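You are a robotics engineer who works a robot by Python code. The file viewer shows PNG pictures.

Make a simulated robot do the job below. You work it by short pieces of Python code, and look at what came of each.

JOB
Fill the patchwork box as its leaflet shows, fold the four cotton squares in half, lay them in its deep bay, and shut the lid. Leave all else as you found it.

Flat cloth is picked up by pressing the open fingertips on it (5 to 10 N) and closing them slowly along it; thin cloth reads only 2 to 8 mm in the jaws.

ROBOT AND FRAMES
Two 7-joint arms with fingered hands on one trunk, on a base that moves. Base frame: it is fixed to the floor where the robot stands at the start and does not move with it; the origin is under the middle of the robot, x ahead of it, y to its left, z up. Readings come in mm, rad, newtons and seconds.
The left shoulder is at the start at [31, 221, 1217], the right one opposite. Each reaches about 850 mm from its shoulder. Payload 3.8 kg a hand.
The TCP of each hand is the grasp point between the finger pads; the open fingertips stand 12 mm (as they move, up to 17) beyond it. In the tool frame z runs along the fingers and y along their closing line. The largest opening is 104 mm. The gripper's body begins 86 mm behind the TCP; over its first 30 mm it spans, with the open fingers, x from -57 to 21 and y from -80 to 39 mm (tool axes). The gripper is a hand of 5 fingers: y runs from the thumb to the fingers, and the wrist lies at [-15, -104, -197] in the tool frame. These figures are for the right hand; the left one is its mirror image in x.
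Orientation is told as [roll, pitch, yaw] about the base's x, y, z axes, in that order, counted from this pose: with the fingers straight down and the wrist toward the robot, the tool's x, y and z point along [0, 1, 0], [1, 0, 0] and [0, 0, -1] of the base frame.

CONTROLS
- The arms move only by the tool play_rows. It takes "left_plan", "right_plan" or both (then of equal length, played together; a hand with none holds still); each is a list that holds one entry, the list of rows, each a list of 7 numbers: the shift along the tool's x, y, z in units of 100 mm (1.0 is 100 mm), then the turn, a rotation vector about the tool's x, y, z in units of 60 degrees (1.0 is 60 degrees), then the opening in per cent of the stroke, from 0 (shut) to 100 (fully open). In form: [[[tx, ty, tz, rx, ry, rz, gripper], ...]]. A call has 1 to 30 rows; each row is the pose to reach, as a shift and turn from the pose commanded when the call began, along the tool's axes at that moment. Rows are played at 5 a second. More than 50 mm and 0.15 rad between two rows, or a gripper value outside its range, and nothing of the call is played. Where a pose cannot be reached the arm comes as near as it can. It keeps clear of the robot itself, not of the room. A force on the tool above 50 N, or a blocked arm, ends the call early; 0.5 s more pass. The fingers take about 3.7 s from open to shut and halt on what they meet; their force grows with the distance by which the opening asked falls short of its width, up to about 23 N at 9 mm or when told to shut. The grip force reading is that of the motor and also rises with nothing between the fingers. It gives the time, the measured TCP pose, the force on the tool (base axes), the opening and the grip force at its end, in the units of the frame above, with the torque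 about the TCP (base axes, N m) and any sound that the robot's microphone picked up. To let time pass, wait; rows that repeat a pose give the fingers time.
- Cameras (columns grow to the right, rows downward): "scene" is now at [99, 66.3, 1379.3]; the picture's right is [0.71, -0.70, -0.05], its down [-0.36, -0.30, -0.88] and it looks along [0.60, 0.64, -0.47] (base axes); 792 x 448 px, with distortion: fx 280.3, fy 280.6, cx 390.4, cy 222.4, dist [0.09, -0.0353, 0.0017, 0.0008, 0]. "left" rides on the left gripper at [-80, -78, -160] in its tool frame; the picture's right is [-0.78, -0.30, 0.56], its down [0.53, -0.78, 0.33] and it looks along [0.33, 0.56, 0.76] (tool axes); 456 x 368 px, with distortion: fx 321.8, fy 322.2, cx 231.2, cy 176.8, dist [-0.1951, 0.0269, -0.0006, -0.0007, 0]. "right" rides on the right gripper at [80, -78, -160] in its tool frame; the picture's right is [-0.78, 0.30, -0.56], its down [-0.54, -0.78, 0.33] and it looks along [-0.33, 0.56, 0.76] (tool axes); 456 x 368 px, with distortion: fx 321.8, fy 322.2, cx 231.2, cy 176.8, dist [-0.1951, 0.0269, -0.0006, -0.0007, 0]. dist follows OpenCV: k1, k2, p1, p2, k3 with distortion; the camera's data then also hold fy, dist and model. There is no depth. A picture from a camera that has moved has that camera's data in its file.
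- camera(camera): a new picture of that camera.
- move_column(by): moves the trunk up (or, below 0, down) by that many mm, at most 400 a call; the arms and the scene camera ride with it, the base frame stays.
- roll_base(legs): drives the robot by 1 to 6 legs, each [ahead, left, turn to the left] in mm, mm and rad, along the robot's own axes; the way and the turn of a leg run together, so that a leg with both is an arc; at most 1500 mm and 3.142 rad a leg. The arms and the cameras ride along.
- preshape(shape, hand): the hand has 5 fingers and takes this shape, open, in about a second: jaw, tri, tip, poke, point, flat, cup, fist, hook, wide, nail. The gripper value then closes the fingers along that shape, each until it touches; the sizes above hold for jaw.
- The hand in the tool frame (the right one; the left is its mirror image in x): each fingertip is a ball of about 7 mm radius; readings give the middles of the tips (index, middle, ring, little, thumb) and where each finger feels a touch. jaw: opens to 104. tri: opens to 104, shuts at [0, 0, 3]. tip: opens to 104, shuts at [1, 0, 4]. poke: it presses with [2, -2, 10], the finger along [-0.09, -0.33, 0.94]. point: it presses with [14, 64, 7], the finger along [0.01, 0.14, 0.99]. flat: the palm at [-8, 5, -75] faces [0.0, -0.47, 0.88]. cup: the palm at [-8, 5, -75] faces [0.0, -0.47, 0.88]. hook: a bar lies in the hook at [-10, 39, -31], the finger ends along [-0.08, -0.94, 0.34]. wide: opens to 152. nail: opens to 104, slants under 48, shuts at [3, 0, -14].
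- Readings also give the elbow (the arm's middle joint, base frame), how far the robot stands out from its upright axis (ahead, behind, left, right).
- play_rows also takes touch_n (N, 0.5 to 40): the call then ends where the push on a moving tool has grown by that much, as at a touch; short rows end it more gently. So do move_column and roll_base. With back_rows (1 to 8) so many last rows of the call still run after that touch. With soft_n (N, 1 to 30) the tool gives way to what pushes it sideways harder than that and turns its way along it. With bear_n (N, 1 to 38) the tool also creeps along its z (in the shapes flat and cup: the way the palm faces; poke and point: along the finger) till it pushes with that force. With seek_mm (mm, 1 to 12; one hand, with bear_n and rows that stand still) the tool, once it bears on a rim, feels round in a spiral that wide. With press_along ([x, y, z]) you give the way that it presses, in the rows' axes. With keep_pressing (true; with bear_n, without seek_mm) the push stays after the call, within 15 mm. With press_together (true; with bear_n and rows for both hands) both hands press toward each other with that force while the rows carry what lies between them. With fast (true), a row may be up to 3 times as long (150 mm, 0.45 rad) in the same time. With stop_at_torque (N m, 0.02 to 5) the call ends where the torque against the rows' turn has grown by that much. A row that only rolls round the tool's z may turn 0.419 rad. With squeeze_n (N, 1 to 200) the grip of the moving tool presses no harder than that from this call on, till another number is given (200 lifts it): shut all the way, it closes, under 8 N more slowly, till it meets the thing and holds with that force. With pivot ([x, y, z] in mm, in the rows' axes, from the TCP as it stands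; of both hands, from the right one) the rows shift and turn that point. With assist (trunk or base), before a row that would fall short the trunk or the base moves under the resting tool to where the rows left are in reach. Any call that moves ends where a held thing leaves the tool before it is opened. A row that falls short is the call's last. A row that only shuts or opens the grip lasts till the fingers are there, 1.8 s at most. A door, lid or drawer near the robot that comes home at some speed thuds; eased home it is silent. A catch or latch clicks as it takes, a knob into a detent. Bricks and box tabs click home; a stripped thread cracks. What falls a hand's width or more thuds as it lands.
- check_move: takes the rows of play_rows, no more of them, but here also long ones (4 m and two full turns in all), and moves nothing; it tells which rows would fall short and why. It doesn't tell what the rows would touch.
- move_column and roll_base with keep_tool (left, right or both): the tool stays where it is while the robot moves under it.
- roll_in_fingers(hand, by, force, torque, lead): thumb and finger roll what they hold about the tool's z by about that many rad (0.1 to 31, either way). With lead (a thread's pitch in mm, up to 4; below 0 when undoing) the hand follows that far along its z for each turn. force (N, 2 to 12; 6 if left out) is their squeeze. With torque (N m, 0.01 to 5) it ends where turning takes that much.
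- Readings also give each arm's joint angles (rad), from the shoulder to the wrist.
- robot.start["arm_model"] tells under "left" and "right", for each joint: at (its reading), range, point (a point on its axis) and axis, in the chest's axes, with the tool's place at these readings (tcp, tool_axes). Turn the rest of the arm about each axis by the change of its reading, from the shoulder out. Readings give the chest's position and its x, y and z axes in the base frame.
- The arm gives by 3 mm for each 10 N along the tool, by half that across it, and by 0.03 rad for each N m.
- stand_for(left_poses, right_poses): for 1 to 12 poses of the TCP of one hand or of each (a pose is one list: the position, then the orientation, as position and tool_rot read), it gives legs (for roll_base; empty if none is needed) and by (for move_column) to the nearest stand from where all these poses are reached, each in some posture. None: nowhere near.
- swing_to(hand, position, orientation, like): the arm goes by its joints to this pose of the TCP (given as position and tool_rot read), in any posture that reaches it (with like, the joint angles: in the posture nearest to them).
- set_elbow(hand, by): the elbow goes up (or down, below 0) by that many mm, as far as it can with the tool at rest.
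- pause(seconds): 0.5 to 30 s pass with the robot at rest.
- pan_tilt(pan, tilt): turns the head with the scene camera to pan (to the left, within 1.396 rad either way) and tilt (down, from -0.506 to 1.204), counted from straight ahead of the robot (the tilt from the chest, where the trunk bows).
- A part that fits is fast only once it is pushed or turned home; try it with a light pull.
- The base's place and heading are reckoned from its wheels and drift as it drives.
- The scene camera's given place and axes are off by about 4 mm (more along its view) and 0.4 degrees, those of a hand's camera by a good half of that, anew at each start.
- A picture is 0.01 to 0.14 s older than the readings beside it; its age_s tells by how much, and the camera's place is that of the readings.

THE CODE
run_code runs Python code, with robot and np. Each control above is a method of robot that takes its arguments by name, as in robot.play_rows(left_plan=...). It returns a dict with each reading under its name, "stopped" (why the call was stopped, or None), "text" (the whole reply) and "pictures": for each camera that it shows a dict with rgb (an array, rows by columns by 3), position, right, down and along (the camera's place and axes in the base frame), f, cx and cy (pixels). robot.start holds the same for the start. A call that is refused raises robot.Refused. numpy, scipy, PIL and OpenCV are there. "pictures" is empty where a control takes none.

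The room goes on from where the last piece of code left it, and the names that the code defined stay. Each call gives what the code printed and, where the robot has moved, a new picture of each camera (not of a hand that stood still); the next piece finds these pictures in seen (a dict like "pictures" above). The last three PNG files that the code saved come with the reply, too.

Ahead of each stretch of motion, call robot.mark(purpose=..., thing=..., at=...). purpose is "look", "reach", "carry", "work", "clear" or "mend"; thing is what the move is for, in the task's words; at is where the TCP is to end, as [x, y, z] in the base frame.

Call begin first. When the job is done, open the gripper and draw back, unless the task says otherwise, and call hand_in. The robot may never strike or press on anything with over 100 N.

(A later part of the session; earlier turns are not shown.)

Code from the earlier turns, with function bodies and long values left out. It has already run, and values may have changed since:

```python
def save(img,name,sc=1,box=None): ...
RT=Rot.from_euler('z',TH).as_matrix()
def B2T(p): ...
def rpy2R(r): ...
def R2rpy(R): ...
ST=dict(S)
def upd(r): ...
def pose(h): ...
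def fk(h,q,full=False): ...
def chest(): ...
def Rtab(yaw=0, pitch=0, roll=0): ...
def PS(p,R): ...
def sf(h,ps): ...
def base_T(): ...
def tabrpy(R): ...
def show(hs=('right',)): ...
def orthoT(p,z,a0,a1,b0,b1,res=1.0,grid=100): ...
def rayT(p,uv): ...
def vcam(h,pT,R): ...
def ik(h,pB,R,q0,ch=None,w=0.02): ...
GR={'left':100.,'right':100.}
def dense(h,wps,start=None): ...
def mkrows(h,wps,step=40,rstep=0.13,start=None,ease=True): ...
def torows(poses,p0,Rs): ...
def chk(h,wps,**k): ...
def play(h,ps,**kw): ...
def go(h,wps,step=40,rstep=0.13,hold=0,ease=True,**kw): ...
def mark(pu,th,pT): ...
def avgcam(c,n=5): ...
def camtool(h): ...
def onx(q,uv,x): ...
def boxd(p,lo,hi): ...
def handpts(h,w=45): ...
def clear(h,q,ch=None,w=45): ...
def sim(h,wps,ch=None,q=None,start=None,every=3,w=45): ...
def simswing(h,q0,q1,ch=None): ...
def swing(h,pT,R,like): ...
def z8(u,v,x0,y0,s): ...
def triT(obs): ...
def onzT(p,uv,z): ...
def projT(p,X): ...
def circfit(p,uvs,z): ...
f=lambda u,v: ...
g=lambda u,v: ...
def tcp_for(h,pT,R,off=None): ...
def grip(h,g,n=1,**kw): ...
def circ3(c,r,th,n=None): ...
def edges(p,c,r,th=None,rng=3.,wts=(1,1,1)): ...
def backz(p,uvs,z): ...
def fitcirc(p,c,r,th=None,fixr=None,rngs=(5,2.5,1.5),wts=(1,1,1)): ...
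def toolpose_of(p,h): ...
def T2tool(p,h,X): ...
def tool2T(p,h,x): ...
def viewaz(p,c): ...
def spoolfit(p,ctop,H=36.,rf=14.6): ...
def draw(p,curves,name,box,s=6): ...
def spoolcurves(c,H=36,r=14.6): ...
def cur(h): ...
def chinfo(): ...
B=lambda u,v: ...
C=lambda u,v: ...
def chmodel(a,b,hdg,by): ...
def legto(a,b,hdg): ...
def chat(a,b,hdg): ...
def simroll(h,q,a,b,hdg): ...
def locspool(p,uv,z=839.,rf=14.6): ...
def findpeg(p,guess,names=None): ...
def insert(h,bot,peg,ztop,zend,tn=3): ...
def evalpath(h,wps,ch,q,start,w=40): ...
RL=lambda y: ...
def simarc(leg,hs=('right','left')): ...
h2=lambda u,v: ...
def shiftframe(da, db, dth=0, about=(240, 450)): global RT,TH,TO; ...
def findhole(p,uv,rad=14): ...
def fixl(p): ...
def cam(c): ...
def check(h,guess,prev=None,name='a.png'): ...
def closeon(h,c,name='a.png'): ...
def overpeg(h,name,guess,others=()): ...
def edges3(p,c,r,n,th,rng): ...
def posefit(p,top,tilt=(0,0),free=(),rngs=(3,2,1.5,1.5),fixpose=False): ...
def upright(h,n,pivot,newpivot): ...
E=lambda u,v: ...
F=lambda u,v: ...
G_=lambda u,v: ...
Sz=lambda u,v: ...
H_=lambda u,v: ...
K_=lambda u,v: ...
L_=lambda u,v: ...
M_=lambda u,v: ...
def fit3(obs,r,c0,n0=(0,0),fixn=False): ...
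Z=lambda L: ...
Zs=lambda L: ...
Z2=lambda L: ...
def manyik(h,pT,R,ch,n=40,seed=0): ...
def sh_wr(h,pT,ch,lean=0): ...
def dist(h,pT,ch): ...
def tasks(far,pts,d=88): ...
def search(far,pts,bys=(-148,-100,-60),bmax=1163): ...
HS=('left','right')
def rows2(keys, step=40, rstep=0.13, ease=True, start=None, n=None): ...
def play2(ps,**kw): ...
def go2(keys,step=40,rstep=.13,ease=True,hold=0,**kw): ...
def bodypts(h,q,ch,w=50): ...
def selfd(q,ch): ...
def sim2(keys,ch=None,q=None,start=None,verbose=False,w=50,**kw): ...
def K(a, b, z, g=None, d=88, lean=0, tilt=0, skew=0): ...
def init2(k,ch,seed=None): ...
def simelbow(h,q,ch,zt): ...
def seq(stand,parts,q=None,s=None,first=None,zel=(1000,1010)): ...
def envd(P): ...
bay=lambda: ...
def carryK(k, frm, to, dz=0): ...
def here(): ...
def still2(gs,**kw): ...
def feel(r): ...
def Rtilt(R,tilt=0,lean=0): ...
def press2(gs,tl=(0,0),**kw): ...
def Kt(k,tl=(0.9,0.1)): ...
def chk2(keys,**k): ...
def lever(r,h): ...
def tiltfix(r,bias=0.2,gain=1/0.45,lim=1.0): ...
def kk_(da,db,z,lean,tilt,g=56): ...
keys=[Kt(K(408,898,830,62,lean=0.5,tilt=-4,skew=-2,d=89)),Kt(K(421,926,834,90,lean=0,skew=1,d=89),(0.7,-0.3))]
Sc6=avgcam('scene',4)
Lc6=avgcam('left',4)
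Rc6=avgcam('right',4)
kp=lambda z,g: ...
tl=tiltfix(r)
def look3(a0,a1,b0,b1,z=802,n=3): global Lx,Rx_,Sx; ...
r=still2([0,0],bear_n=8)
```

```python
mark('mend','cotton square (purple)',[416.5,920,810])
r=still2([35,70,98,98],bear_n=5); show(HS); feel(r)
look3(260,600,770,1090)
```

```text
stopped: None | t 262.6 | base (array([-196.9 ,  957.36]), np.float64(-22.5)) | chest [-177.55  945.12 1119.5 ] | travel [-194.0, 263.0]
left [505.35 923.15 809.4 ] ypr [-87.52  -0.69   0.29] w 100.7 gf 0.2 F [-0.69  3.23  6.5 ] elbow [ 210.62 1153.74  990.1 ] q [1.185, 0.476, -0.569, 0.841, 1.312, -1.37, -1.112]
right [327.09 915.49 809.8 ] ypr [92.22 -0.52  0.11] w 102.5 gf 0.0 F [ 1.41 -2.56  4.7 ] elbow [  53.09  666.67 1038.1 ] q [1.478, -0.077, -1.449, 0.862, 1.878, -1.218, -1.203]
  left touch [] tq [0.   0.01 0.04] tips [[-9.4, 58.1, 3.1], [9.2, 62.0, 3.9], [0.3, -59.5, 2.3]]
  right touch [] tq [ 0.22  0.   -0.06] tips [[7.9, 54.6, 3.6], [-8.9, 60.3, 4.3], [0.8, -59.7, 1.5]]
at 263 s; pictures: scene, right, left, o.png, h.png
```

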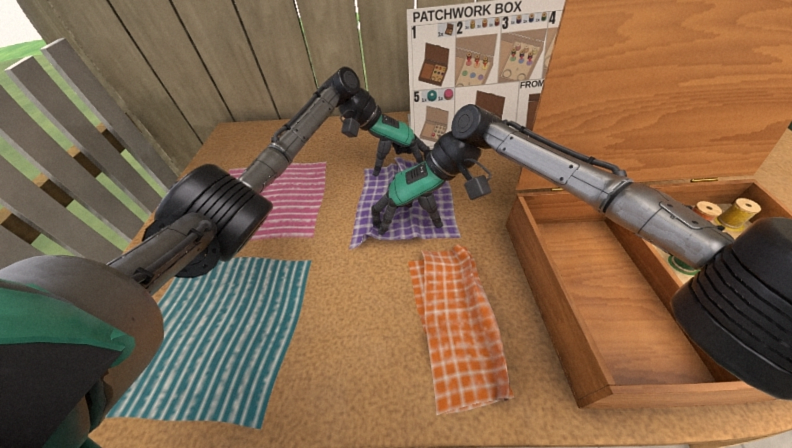

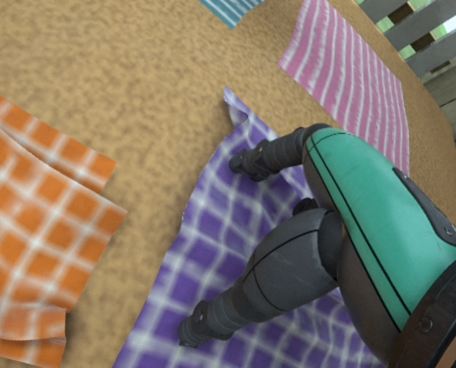

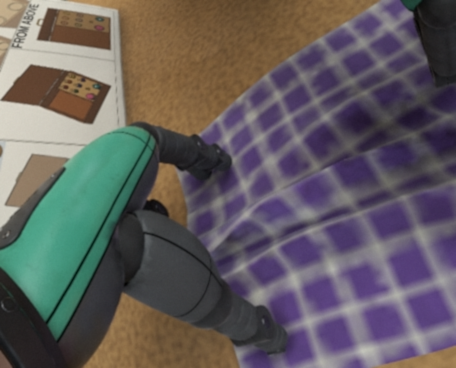

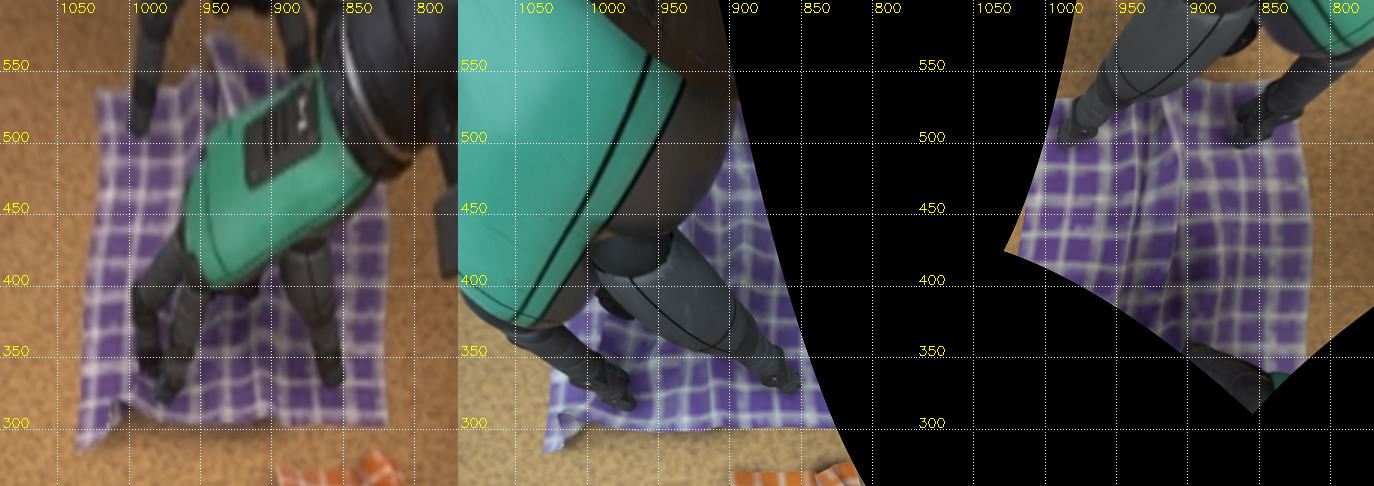

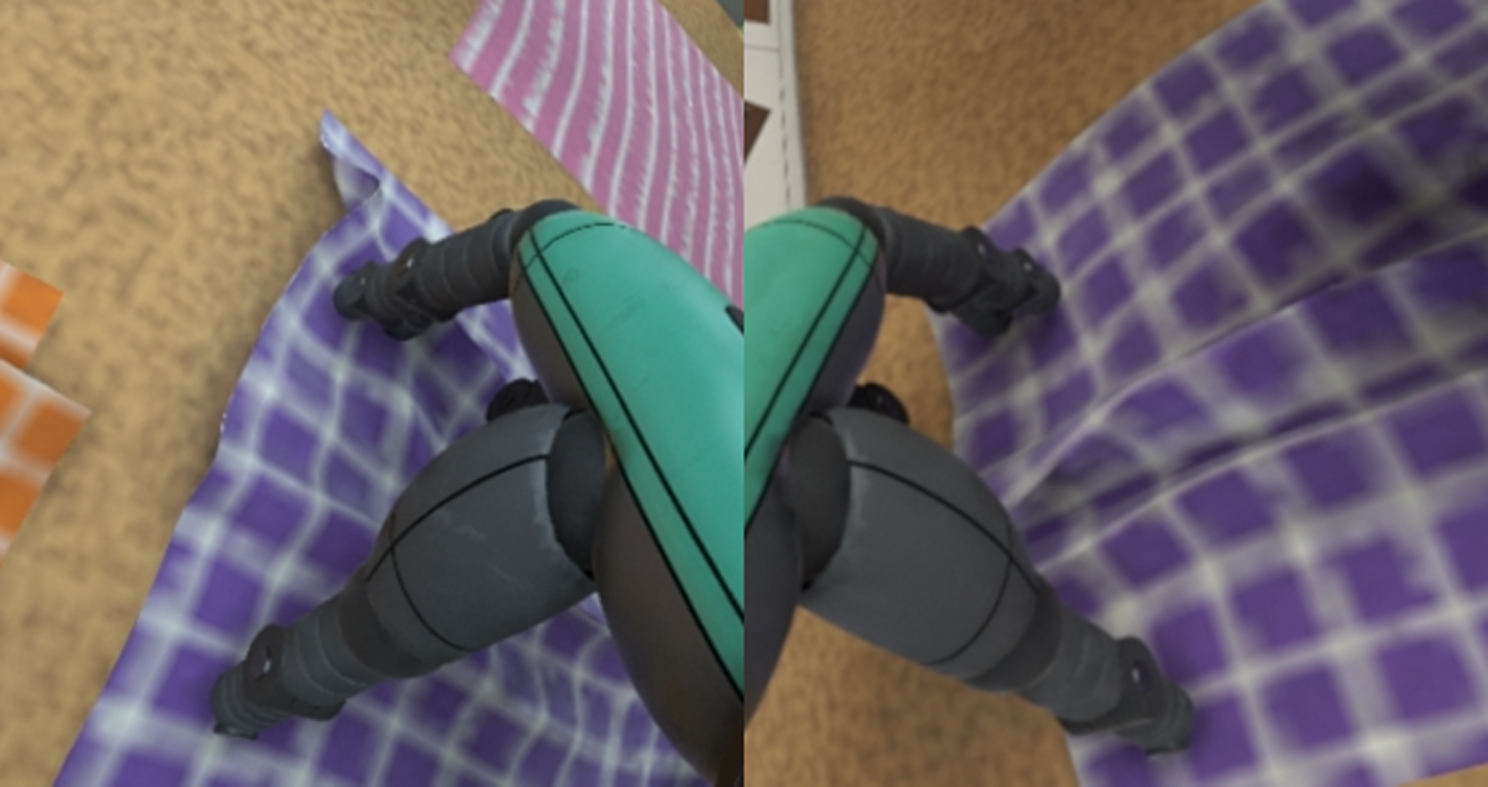

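```python
kp=lambda z,g:Kt(K(416.5,919.8,z,g,skew=2.1,d=89.6),(0.6,-0.3))
go2([kp(826,98),kp(842,80)],step=12); still2([40,40]); show(HS)
Sx=avgcam('scene',6); Lx=avgcam('left',6); Rx_=avgcam('right',6)
save(np.hstack([orthoT(p_,802,270,590,790,1060,0.55,50) for p_ in (Sx,Rx_,Lx)]),'o.png')
save(np.hstack([Rx_['rgb'][40:368,90:400],Lx['rgb'][40:368,100:410]]),'h.png',2.4)
```

```text
stopped: None | t 266.1 | base (array([-196.86,  957.45]), np.float64(-22.5)) | chest [-176.15  945.08 1118.8 ] | travel [-194.0, 263.0]
left [506.58 922.19 838.  ] ypr [-88.09  -0.52   0.11] w 41.2 gf 0.1 F [0.17 0.15 0.1 ] elbow [ 214.43 1154.51  999.2 ] q [1.223, 0.485, -0.565, 0.871, 1.311, -1.424, -1.073]
right [326.87 917.54 839.3 ] ypr [92.34  0.    0.17] w 41.4 gf 0.0 F [ 0.54 -0.01  0.3 ] elbow [  55.59  660.29 1055.1 ] q [1.546, -0.059, -1.468, 0.913, 1.92, -1.232, -1.148]
at 266 s; pictures: scene, right, left, o.png, h.png
```

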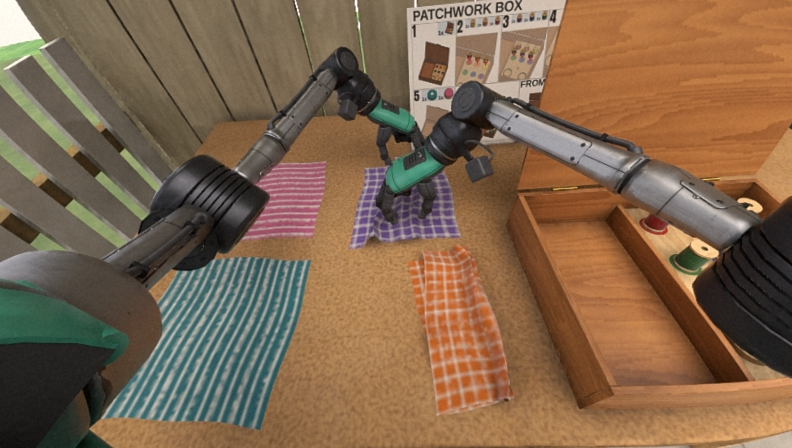

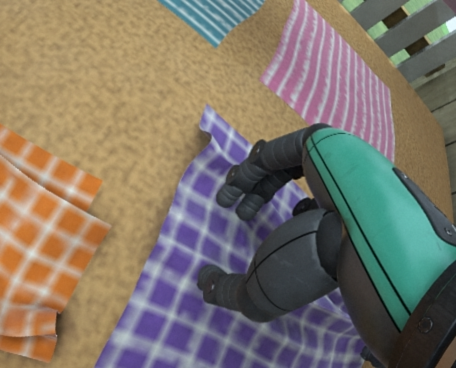

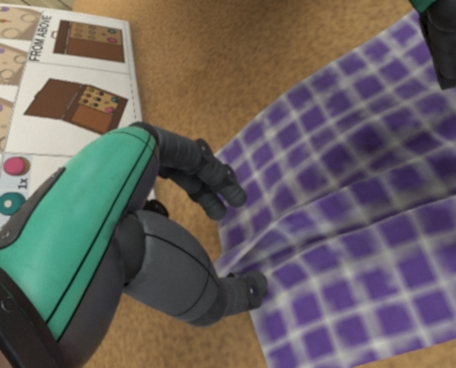

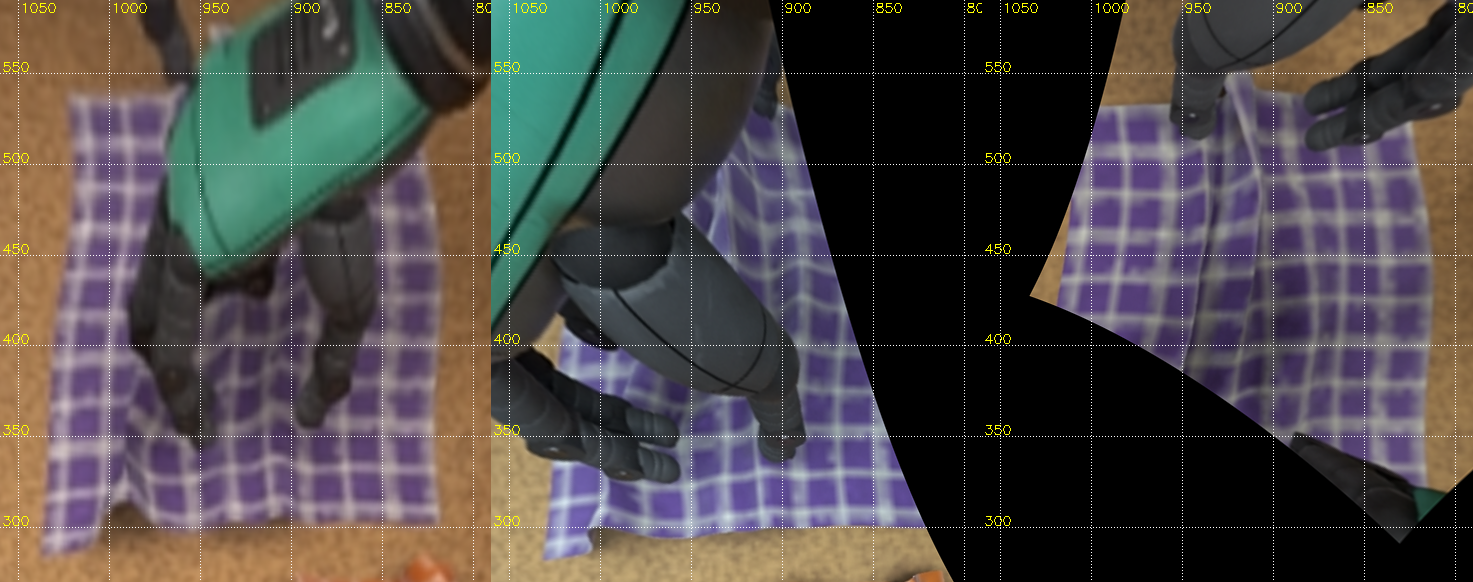

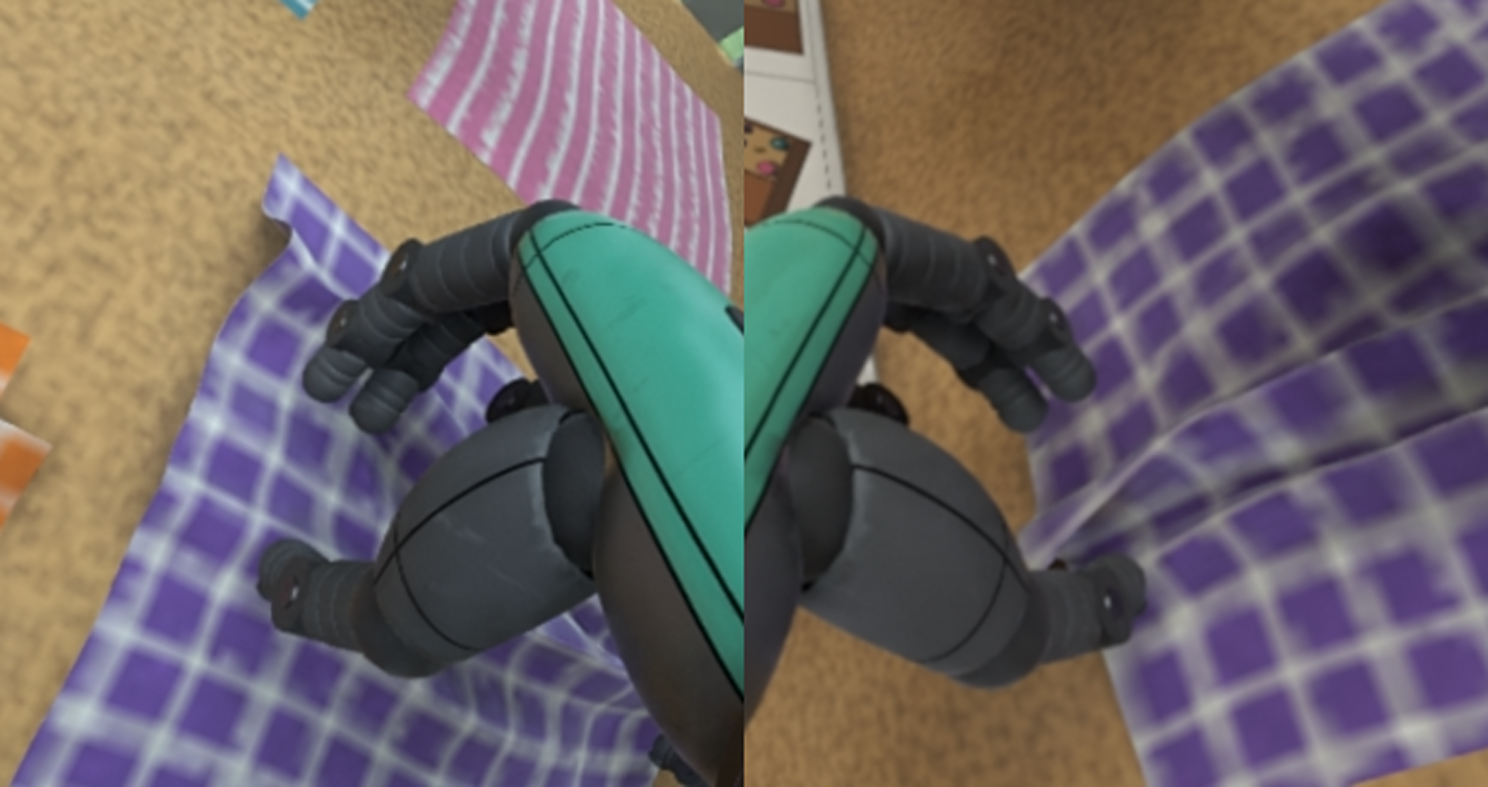

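```python
def KK(pl,pr,z,g=(0,0),tl=(0.6,-0.3),lean=0,tilt=0):
    sk=np.degrees(np.arctan2(pl[1]-pr[1],pl[0]-pr[0])); k=Kt(K(0,0,0,0,skew=sk,lean=lean,tilt=tilt),tl)
    z=(z,z) if np.isscalar(z) else z; g=(g,g) if np.isscalar(g) else g
    return {'left':(np.array([pl[0],pl[1],z[0]],float),k['left'][1],g[0]),'right':(np.array([pr[0],pr[1],z[1]],float),k['right'][1],g[1])}
def still2g(gl,gr,**kw):
    r=upd(robot.play_rows(left_plan=[[[0,0,0,0,0,0,float(g)] for g in gl]],right_plan=[[[0,0,0,0,0,0,float(g)] for g in gr]],**kw)); GR['left']=gl[-1];GR['right']=gr[-1]
    if r['stopped']: print('STOPPED',r['stopped'])
    return r
mark('reach','cotton square (purple)',[419,927,810])
go2([KK((504,919),(334,936),834,(24,42)),KK((504,919),(334,936),815,(24,42))],step=8)
r=still2g([24]*3,[42]*3,bear_n=8); show(HS); feel(r); tiltfix(r)
mark('work','cotton square (purple)',[419,927,810])
r=still2([0,0],bear_n=8); show(HS); feel(r)
look3(260,600,770,1090)
```

```text
stopped: None | t 269.4 | base (array([-196.86,  957.45]), np.float64(-22.5)) | chest [-177.93  945.5  1119.2 ] | travel [-194.0, 263.0]
left [503.23 918.4  810.9 ] ypr [-95.94  -0.4   -0.17] w 25.6 gf 0.1 F [0.93 0.91 6.4 ] elbow [ 219.69 1128.27 1010.  ] q [1.283, 0.403, -0.581, 0.648, 1.323, -1.452, -1.306]
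right [333.62 936.51 810.6 ] ypr [84.26 -0.17 -0.17] w 43.5 gf 0.0 F [ 0.97 -0.52  7.3 ] elbow [  53.72  668.68 1039.8 ] q [1.492, -0.084, -1.491, 0.911, 1.847, -1.101, -1.023]
  left touch [None, None, None, None, [-3.0, -24.0, 13.0]] tq [0.11 0.01 0.01] tips [[-7.9, 19.8, 3.2], [9.0, 19.3, 3.9], [1.3, -20.2, 3.2]]
  right touch [None, None, None, None, [4.0, -33.0, 12.0]] tq [-0.26  0.12  0.05] tips [[9.6, 28.5, 4.3], [-8.8, 29.0, 3.7], [-0.3, -30.2, 2.8]]
   left lever 19 of 20 F 6.4 w 25.6 -> tilt -0.21
   right lever -36 of 29 F 7.3 w 43.5 -> tilt 0.49
stopped: None | t 272.5 | base (array([-196.86,  957.45]), np.float64(-22.5)) | chest [-177.77  945.87 1118.9 ] | travel [-194.0, 263.0]
left [503.7 919.5 812.1] ypr [-95.82  -0.52   0.  ] w 0.0 gf 22.7 F [0.33 3.34 8.5 ] elbow [ 219.07 1129.62 1008.  ] q [1.278, 0.408, -0.578, 0.663, 1.321, -1.452, -1.3]
right [333.18 938.54 810.1 ] ypr [84.43 -0.52 -0.29] w 0.0 gf 23.6 F [0.86 2.03 7.3 ] elbow [  53.69  668.59 1038.8 ] q [1.491, -0.082, -1.489, 0.918, 1.845, -1.096, -1.021]
  left touch [None, [12.0, 0.0, 13.0], None, None, None] tq [ 0.07  0.03 -0.01] tips [[-8.9, -0.5, 2.9], [8.1, 1.2, 4.2], [0.4, -11.0, 3.9]]
  right touch [] tq [-0.08 -0.02  0.04] tips [[8.1, -1.5, 2.5], [-9.7, -1.9, 3.5], [0.0, -15.0, 1.8]]
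at 272 s; pictures: scene, right, left, o.png, h.png
```

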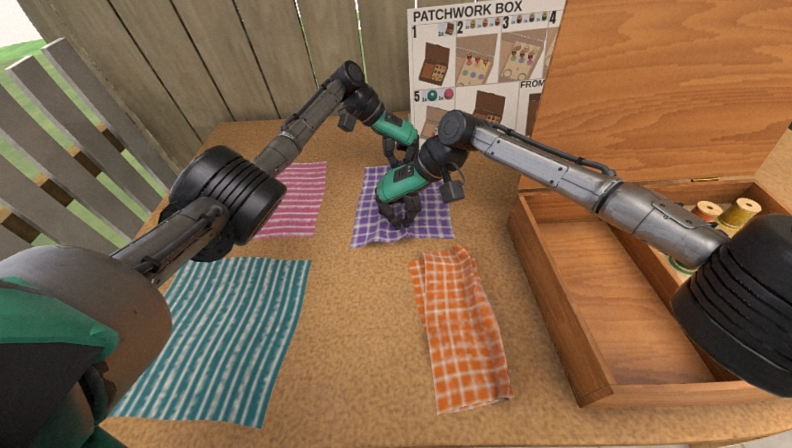

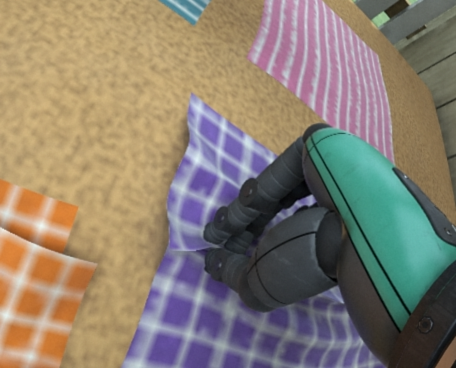

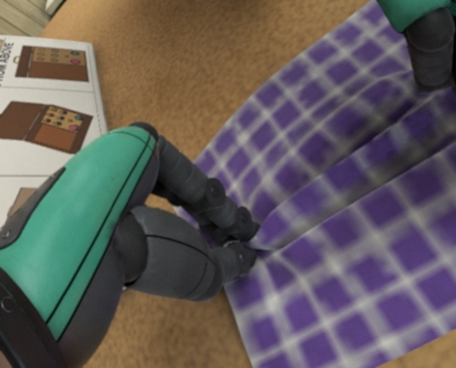

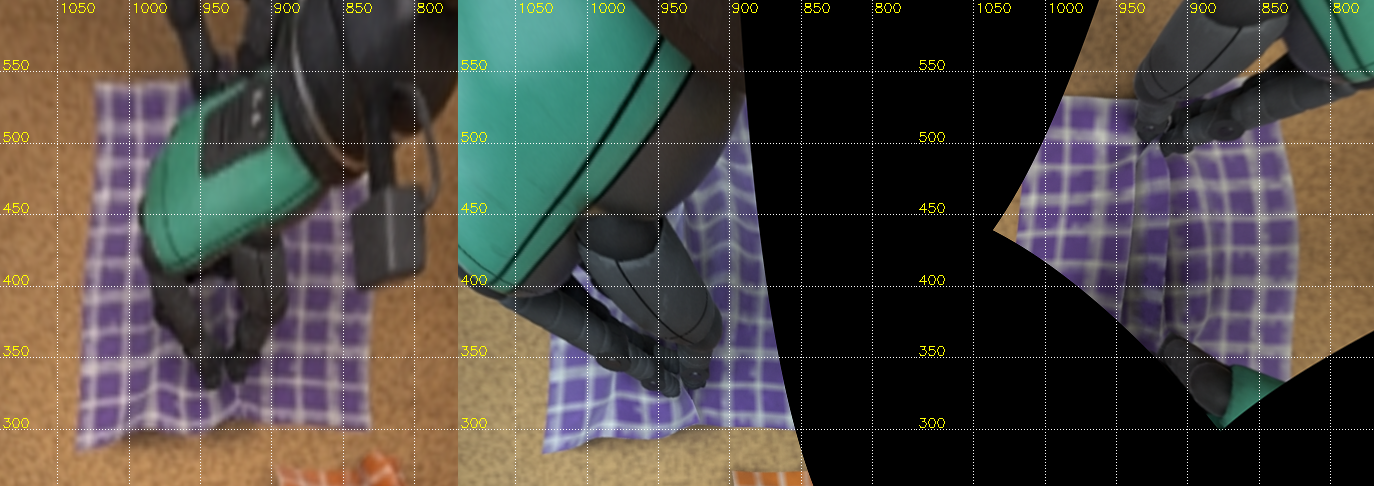

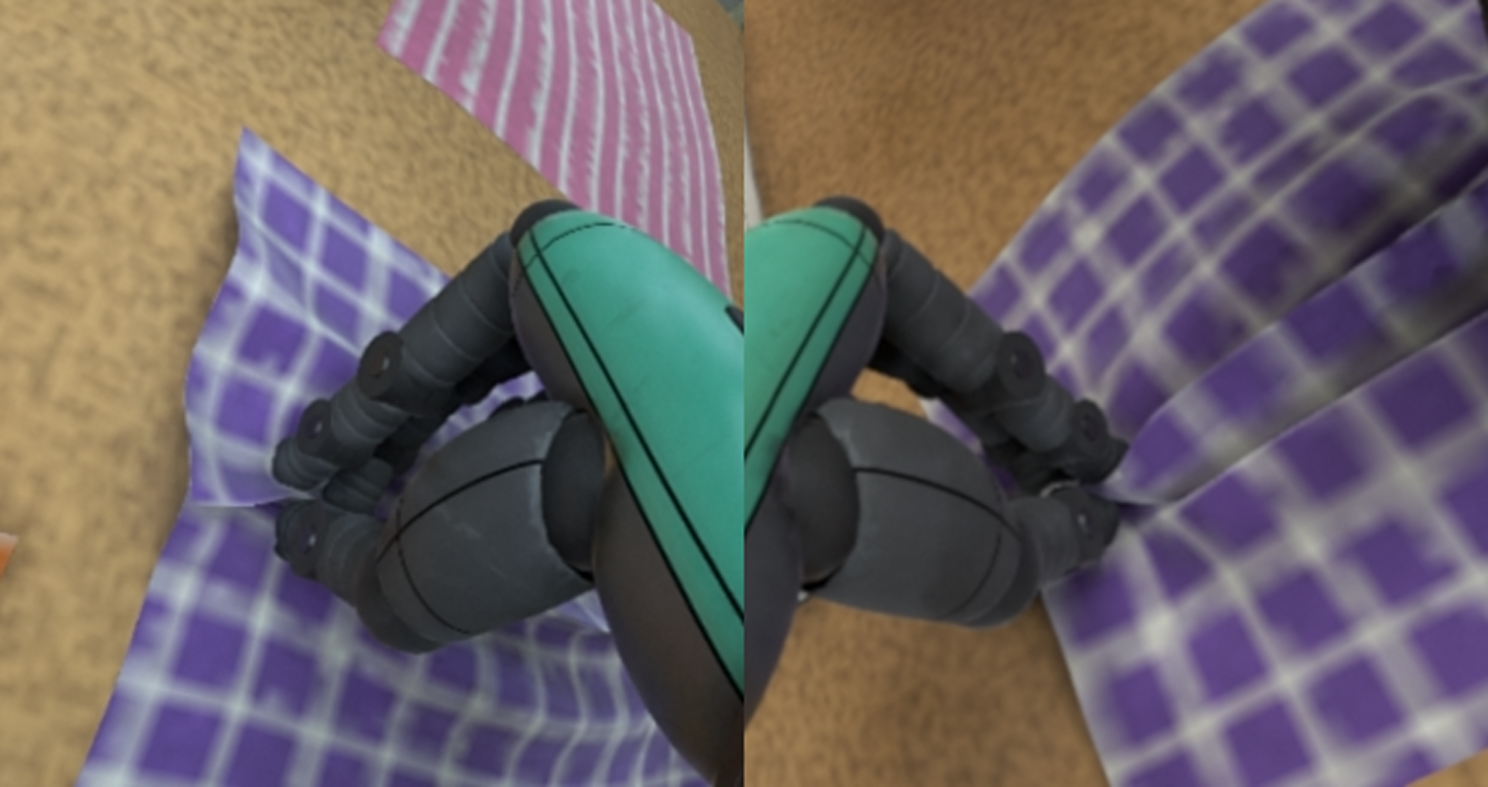

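```python
mark('work','cotton square (purple)',[400,945,950])
r=go2([KK((504,919),(334,937),835),KK((500,925),(329,938),890),KK((486,945),(314,945),950)],step=20)
show(HS); feel(r)
Sx=avgcam('scene',4); Lx=avgcam('left',4); Rx_=avgcam('right',4)
save(np.hstack([Rx_['rgb'],Lx['rgb']]),'h.png',1.7); save(Sx['rgb'],'s.png',4,(300,80,520,300))
```

```text
stopped: None | t 274.8 | base (array([-196.86,  957.45]), np.float64(-22.5)) | chest [-176.02  945.13 1118.8 ] | travel [-194.0, 263.0]
left [486.78 944.39 944.4 ] ypr [-89.92  -0.52  -0.52] w 0.0 gf 23.0 F [ 0.   0.  -0.1] elbow [ 221.39 1176.54 1025.2 ] q [1.304, 0.569, -0.499, 1.059, 1.346, -1.642, -0.93]
right [315.17 942.93 944.6 ] ypr [89.7  -0.11  0.63] w 0.0 gf 22.7 F [ 0.85 -0.04  0.4 ] elbow [  59.07  653.38 1120.1 ] q [1.773, -0.044, -1.503, 1.038, 2.072, -1.241, -0.944]
  left touch [] tq [-0.02  0.03 -0.01] tips [[-8.9, -0.5, 2.9], [8.1, 1.2, 4.2], [1.1, -9.9, 2.7]]
  right touch [] tq [-0.02  0.05  0.02] tips [[6.7, -1.0, 2.8], [-9.9, -1.1, 3.6], [0.0, -15.0, 1.8]]
at 275 s; pictures: scene, right, left, h.png, s.png
```

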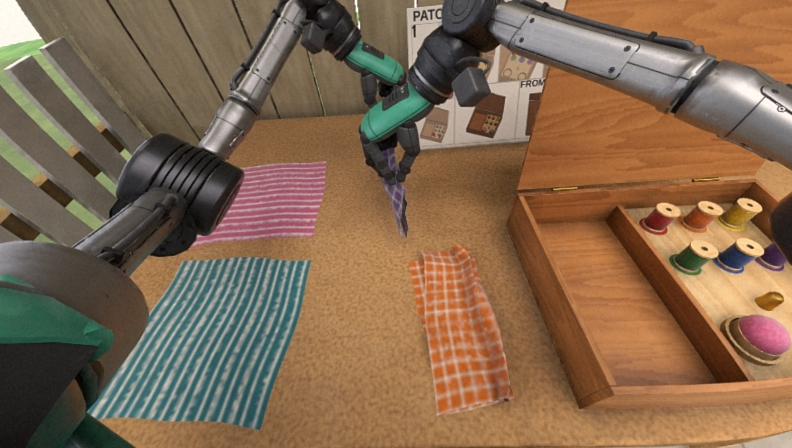

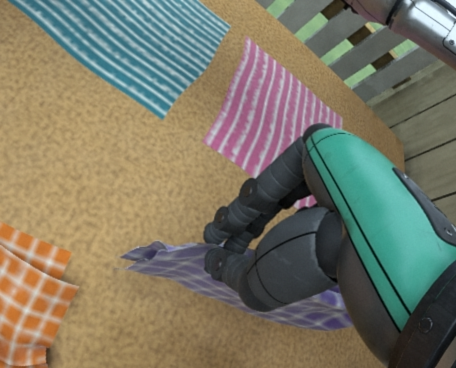

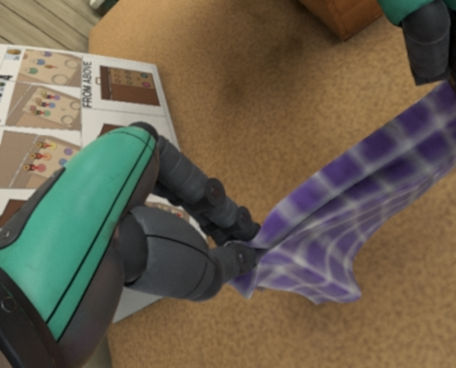

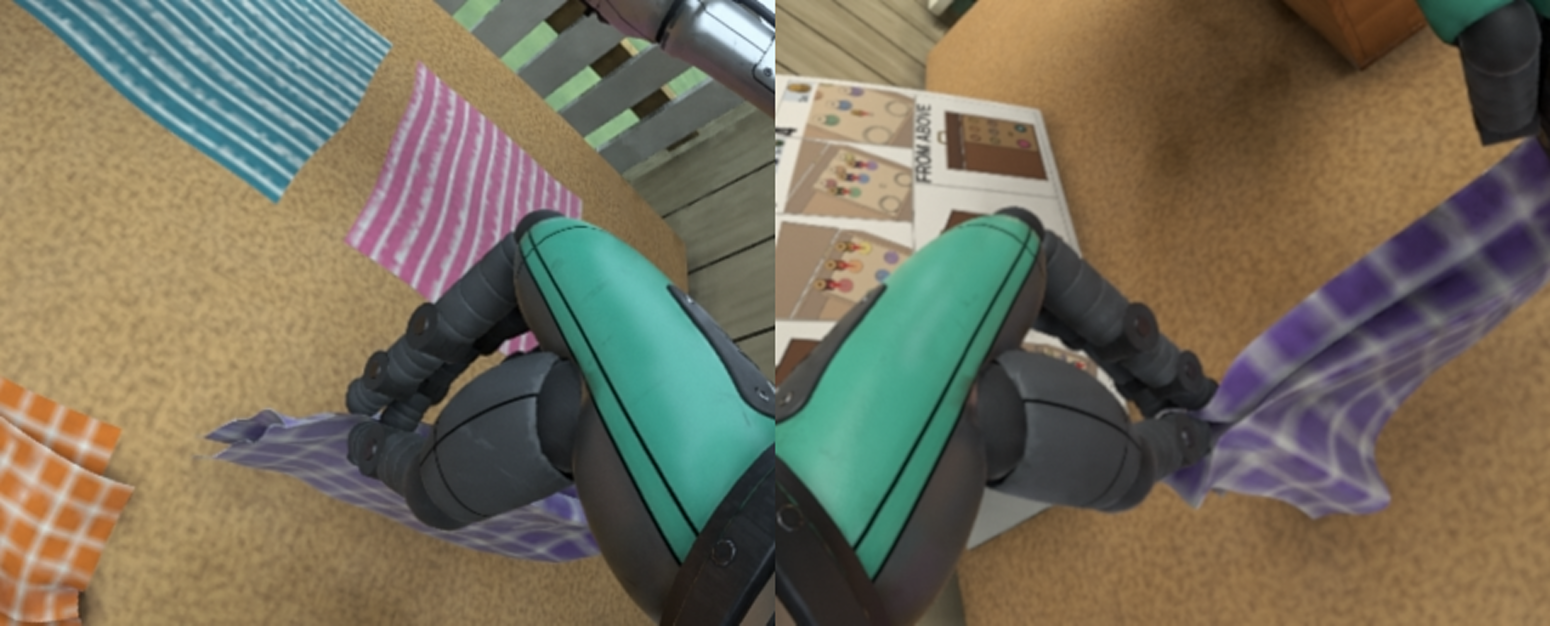

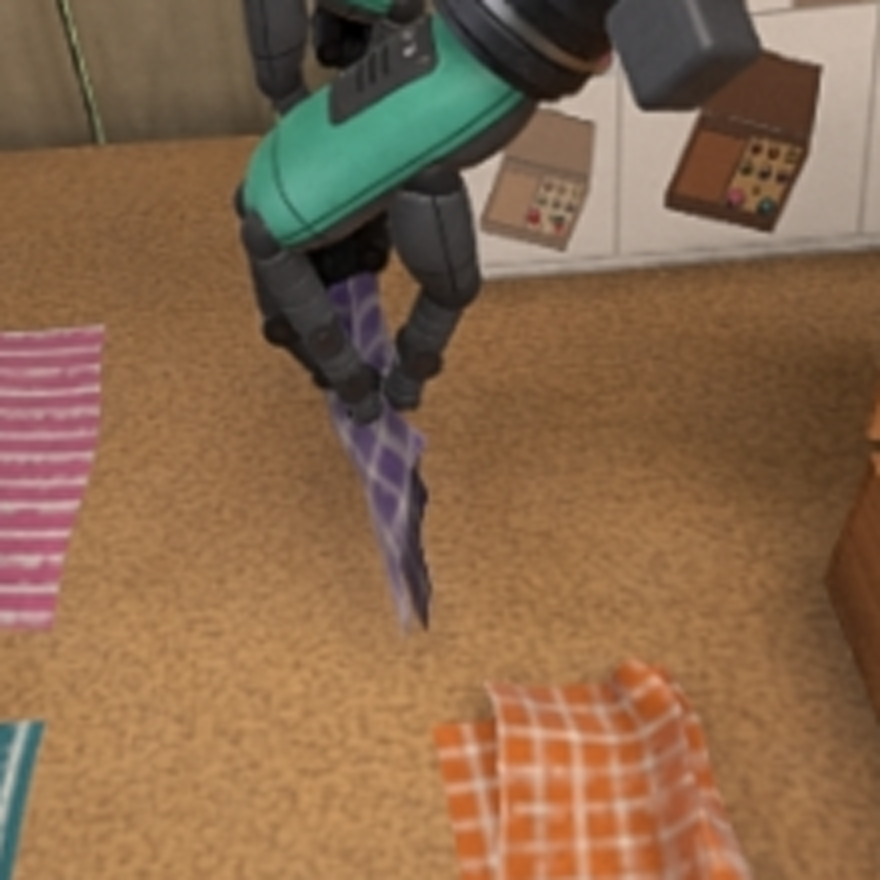

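```python
for s_,r_ in (((408,632),(203,437)),((428,630),(207,458))):
    print(triT([(Sx,z8(*s_,300,80,4)),(Rx_,z8(*r_,0,0,1.7))]))
def KL(a,b,z,g=0,d=88,**k): return KK((a+d,b),(a-d,b),z,g,**k)
keys=[KL(300,1040,958,d=87),KL(200,1086,945,d=88),KL(190,1078,915,d=88),KL(190,1025,860,d=88),KL(190,978,823,d=88),KL(190,962,819,d=88)]
sim2(keys); chk2(keys)
```

```text
(array([284.55, 932.12, 829.48]), [0.5, 0.5])
(array([292.08, 923.97, 821.66]), [0.8, 0.8])
   left {'e': 0, 'arm': (60, 'table'), 'hand': (999,), 'q4': [1.16, 2.14], 'q6': 1.69, 'dq': 0.27, 'el': [91.0, 1315.0, 932.0]} [0.38, 0.89, -0.25, 2.08, 1.34, -1.33, -0.6]
   right {'e': 0, 'arm': (90, 'lid'), 'hand': (999,), 'q4': [1.1, 2.03], 'q6': 1.21, 'dq': 0.12, 'el': [17.0, 559.0, 1114.0]} [1.79, 0.31, -1.89, 2.03, 1.7, -0.65, -0.37]
   self [80 99 19] rows 13
13 every row is in reach
left fingertips at the last pose, as now bent (base frame): [[263.0, 1008.0, 815.0], [279.0, 1012.0, 813.0], [292.0, 1025.0, 884.0], [303.0, 1030.0, 888.0], [268.0, 1020.0, 815.0]]
right fingertips at the last pose, as now bent (base frame): [[104.0, 939.0, 816.0], [118.0, 945.0, 815.0], [134.0, 947.0, 885.0], [146.0, 951.0, 889.0], [116.0, 929.0, 817.0]]
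at 275 s; pictures: scene
```

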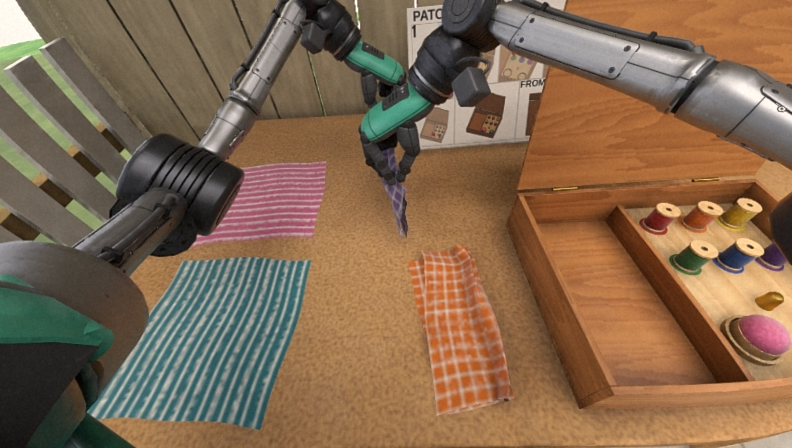

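```python
d=87.5
mark('work','cotton square (purple)',[190,964,819])
r=go2([KL(300,1040,958,d=d),KL(198,1090,946,d=d)],step=35)
r=go2([KL(190,1080,918,d=d),KL(190,1026,862,d=d),KL(190,980,823,d=d),KL(190,964,819,d=d)],step=18)
mark('clear','cotton square (purple)',[190,985,885])
r=go2([KL(190,964,820,25,d=d)],hold=1)
r=go2([KL(190,964,838,35,d=d),KL(185,1000,885,42,d=d)],step=25)
show(HS)
look3(-10,340,760,1140,805)
```

```text
stopped: None | t 282.8 | base (array([-196.86,  957.45]), np.float64(-22.5)) | chest [-176.65  945.18 1120.4 ] | travel [-194.0, 263.0]
left [ 272.94 1000.07  884.8 ] ypr [-90.04  -0.92   0.4 ] w 42.3 gf 0.0 F [ 0.32 -0.03  0.1 ] elbow [  86.21 1336.15  955.2 ] q [0.328, 0.972, -0.021, 2.164, 1.496, -1.449, -0.572]
right [  97.38 1000.07  885.2 ] ypr [89.7  -0.4  -0.11] w 42.6 gf 0.0 F [ 0.29 -0.34  0.4 ] elbow [  28.62  578.31 1129.  ] q [1.817, 0.232, -1.712, 2.035, 1.707, -0.787, -0.225]
at 283 s; pictures: scene, right, left, o.png, h.png
```

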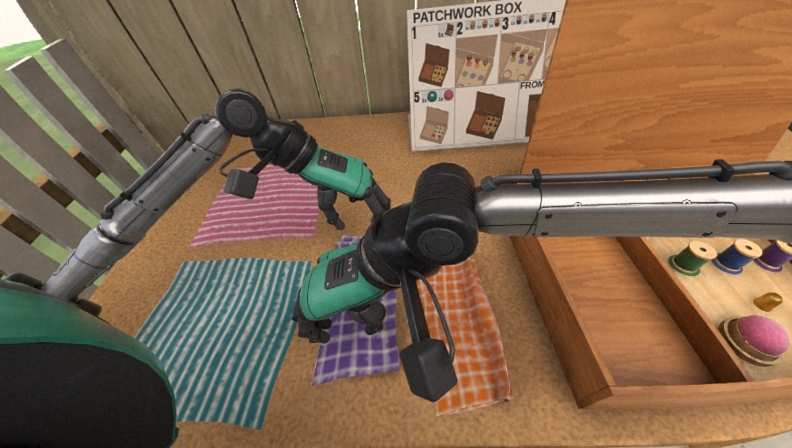

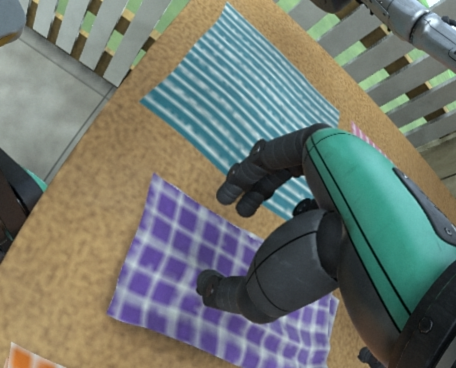

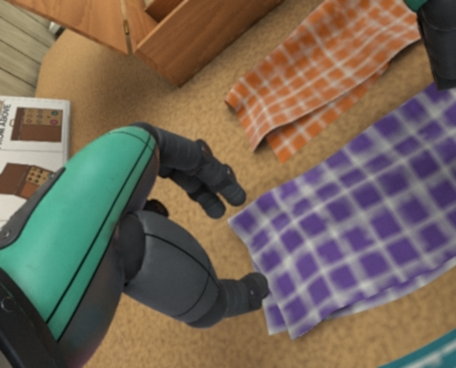

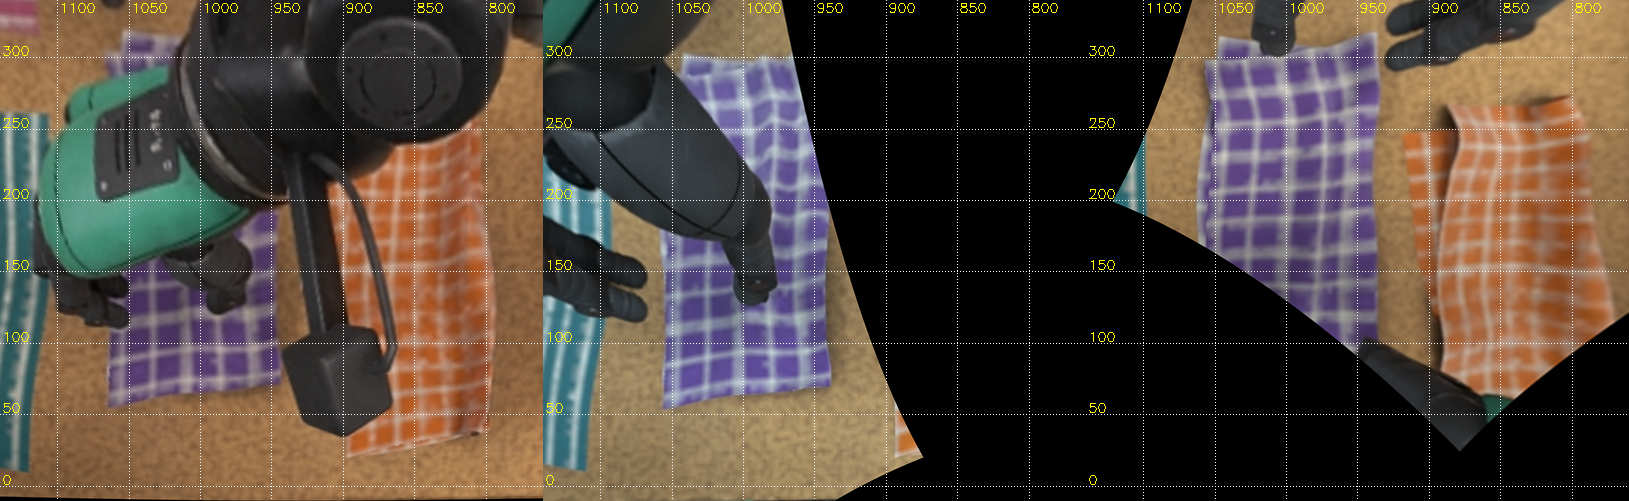

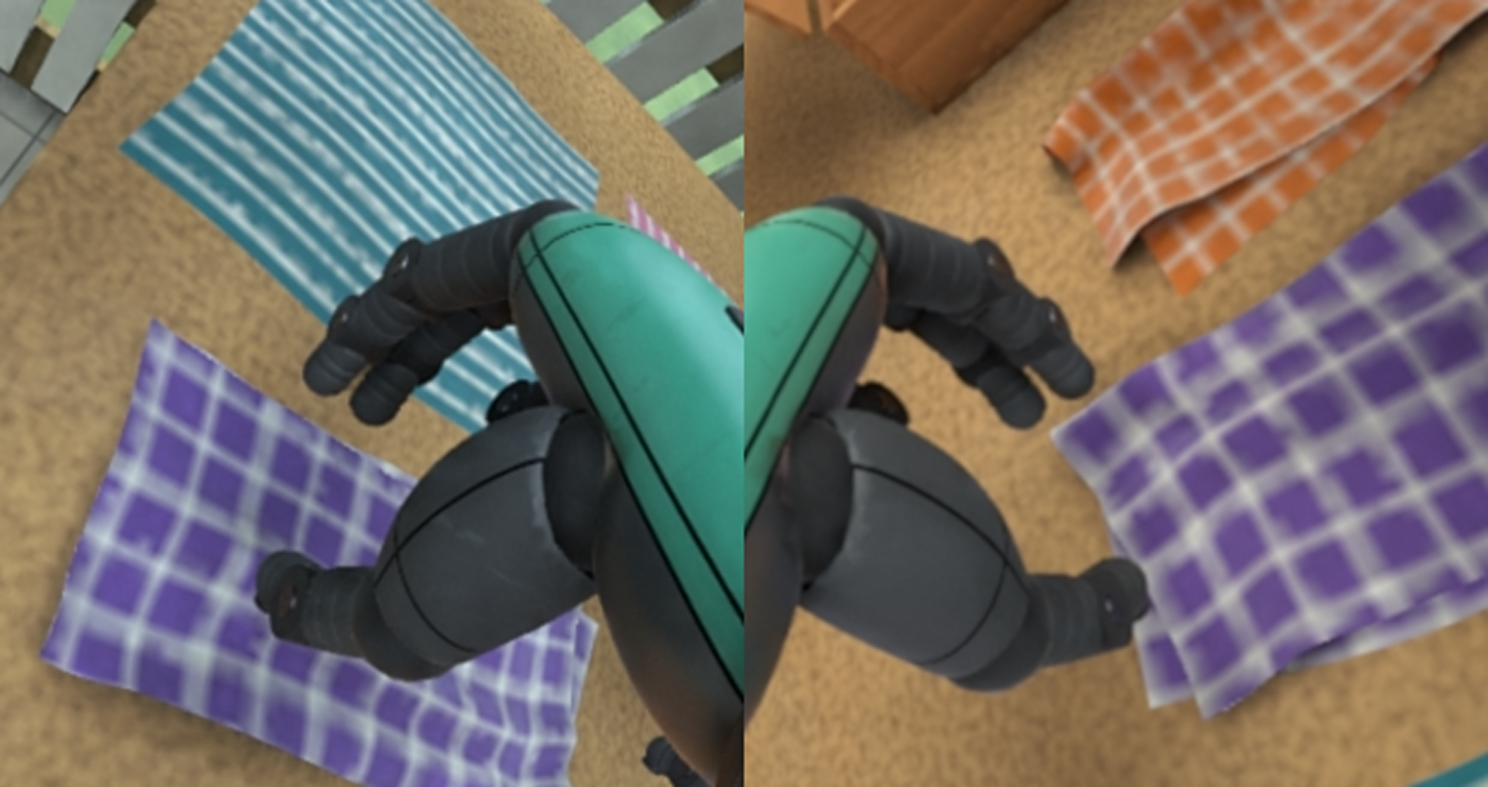

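```python
print(chinfo(), B2T(chmodel(*here(),-100)[0]), B2T(chest()[0]))
def chby(a,b,hdg,dby):
    # present chest, shifted by a trunk move dby
    c0,R0_=chmodel(a,b,hdg,-100); c1,R1=chmodel(a,b,hdg,-100+dby); c,R=chat(a,b,hdg); return c+(c1-c0),R1@R0_.T@R
for dby in (0,-45):
  for st in ((-195,1160,-15),(-195,1160,-20),(-195,1160,-25),(-185,1150,-20)):
    ch=chby(*st,dby); print(dby,st,[round(dist(h,p,ch)) for h,p in (('left',(530,1245,810)),('right',(354,1236,810)),('left',(232,1233,810)),('right',(56,1233,810)))])
ch=chest(); print([round(dist(h,p,ch)) for h,p in (('left',(529,932,811)),('right',(353,942,810)),('left',(503,918,810)))])
save(avgcam('right',3)['rgb'],'r.png',2)
```

```text
(array([  23.37,   -3.59, 1120.4 ]), array([-0.  ,  0.18,  0.  ]), [-194.0, 263.0]) [-171.76  944.89 1114.5 ] [-176.65  945.18 1120.4 ]
0 (-195, 1160, -15) [632, 607, 343, 349]
0 (-195, 1160, -20) [616, 626, 327, 364]
0 (-195, 1160, -25) [601, 644, 312, 379]
0 (-185, 1150, -20) [606, 620, 317, 362]
-45 (-195, 1160, -15) [611, 588, 316, 328]
-45 (-195, 1160, -20) [595, 608, 300, 344]
-45 (-195, 1160, -25) [581, 627, 285, 360]
-45 (-185, 1150, -20) [586, 602, 290, 343]
[617, 613, 594]
at 283 s; pictures: r.png
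```

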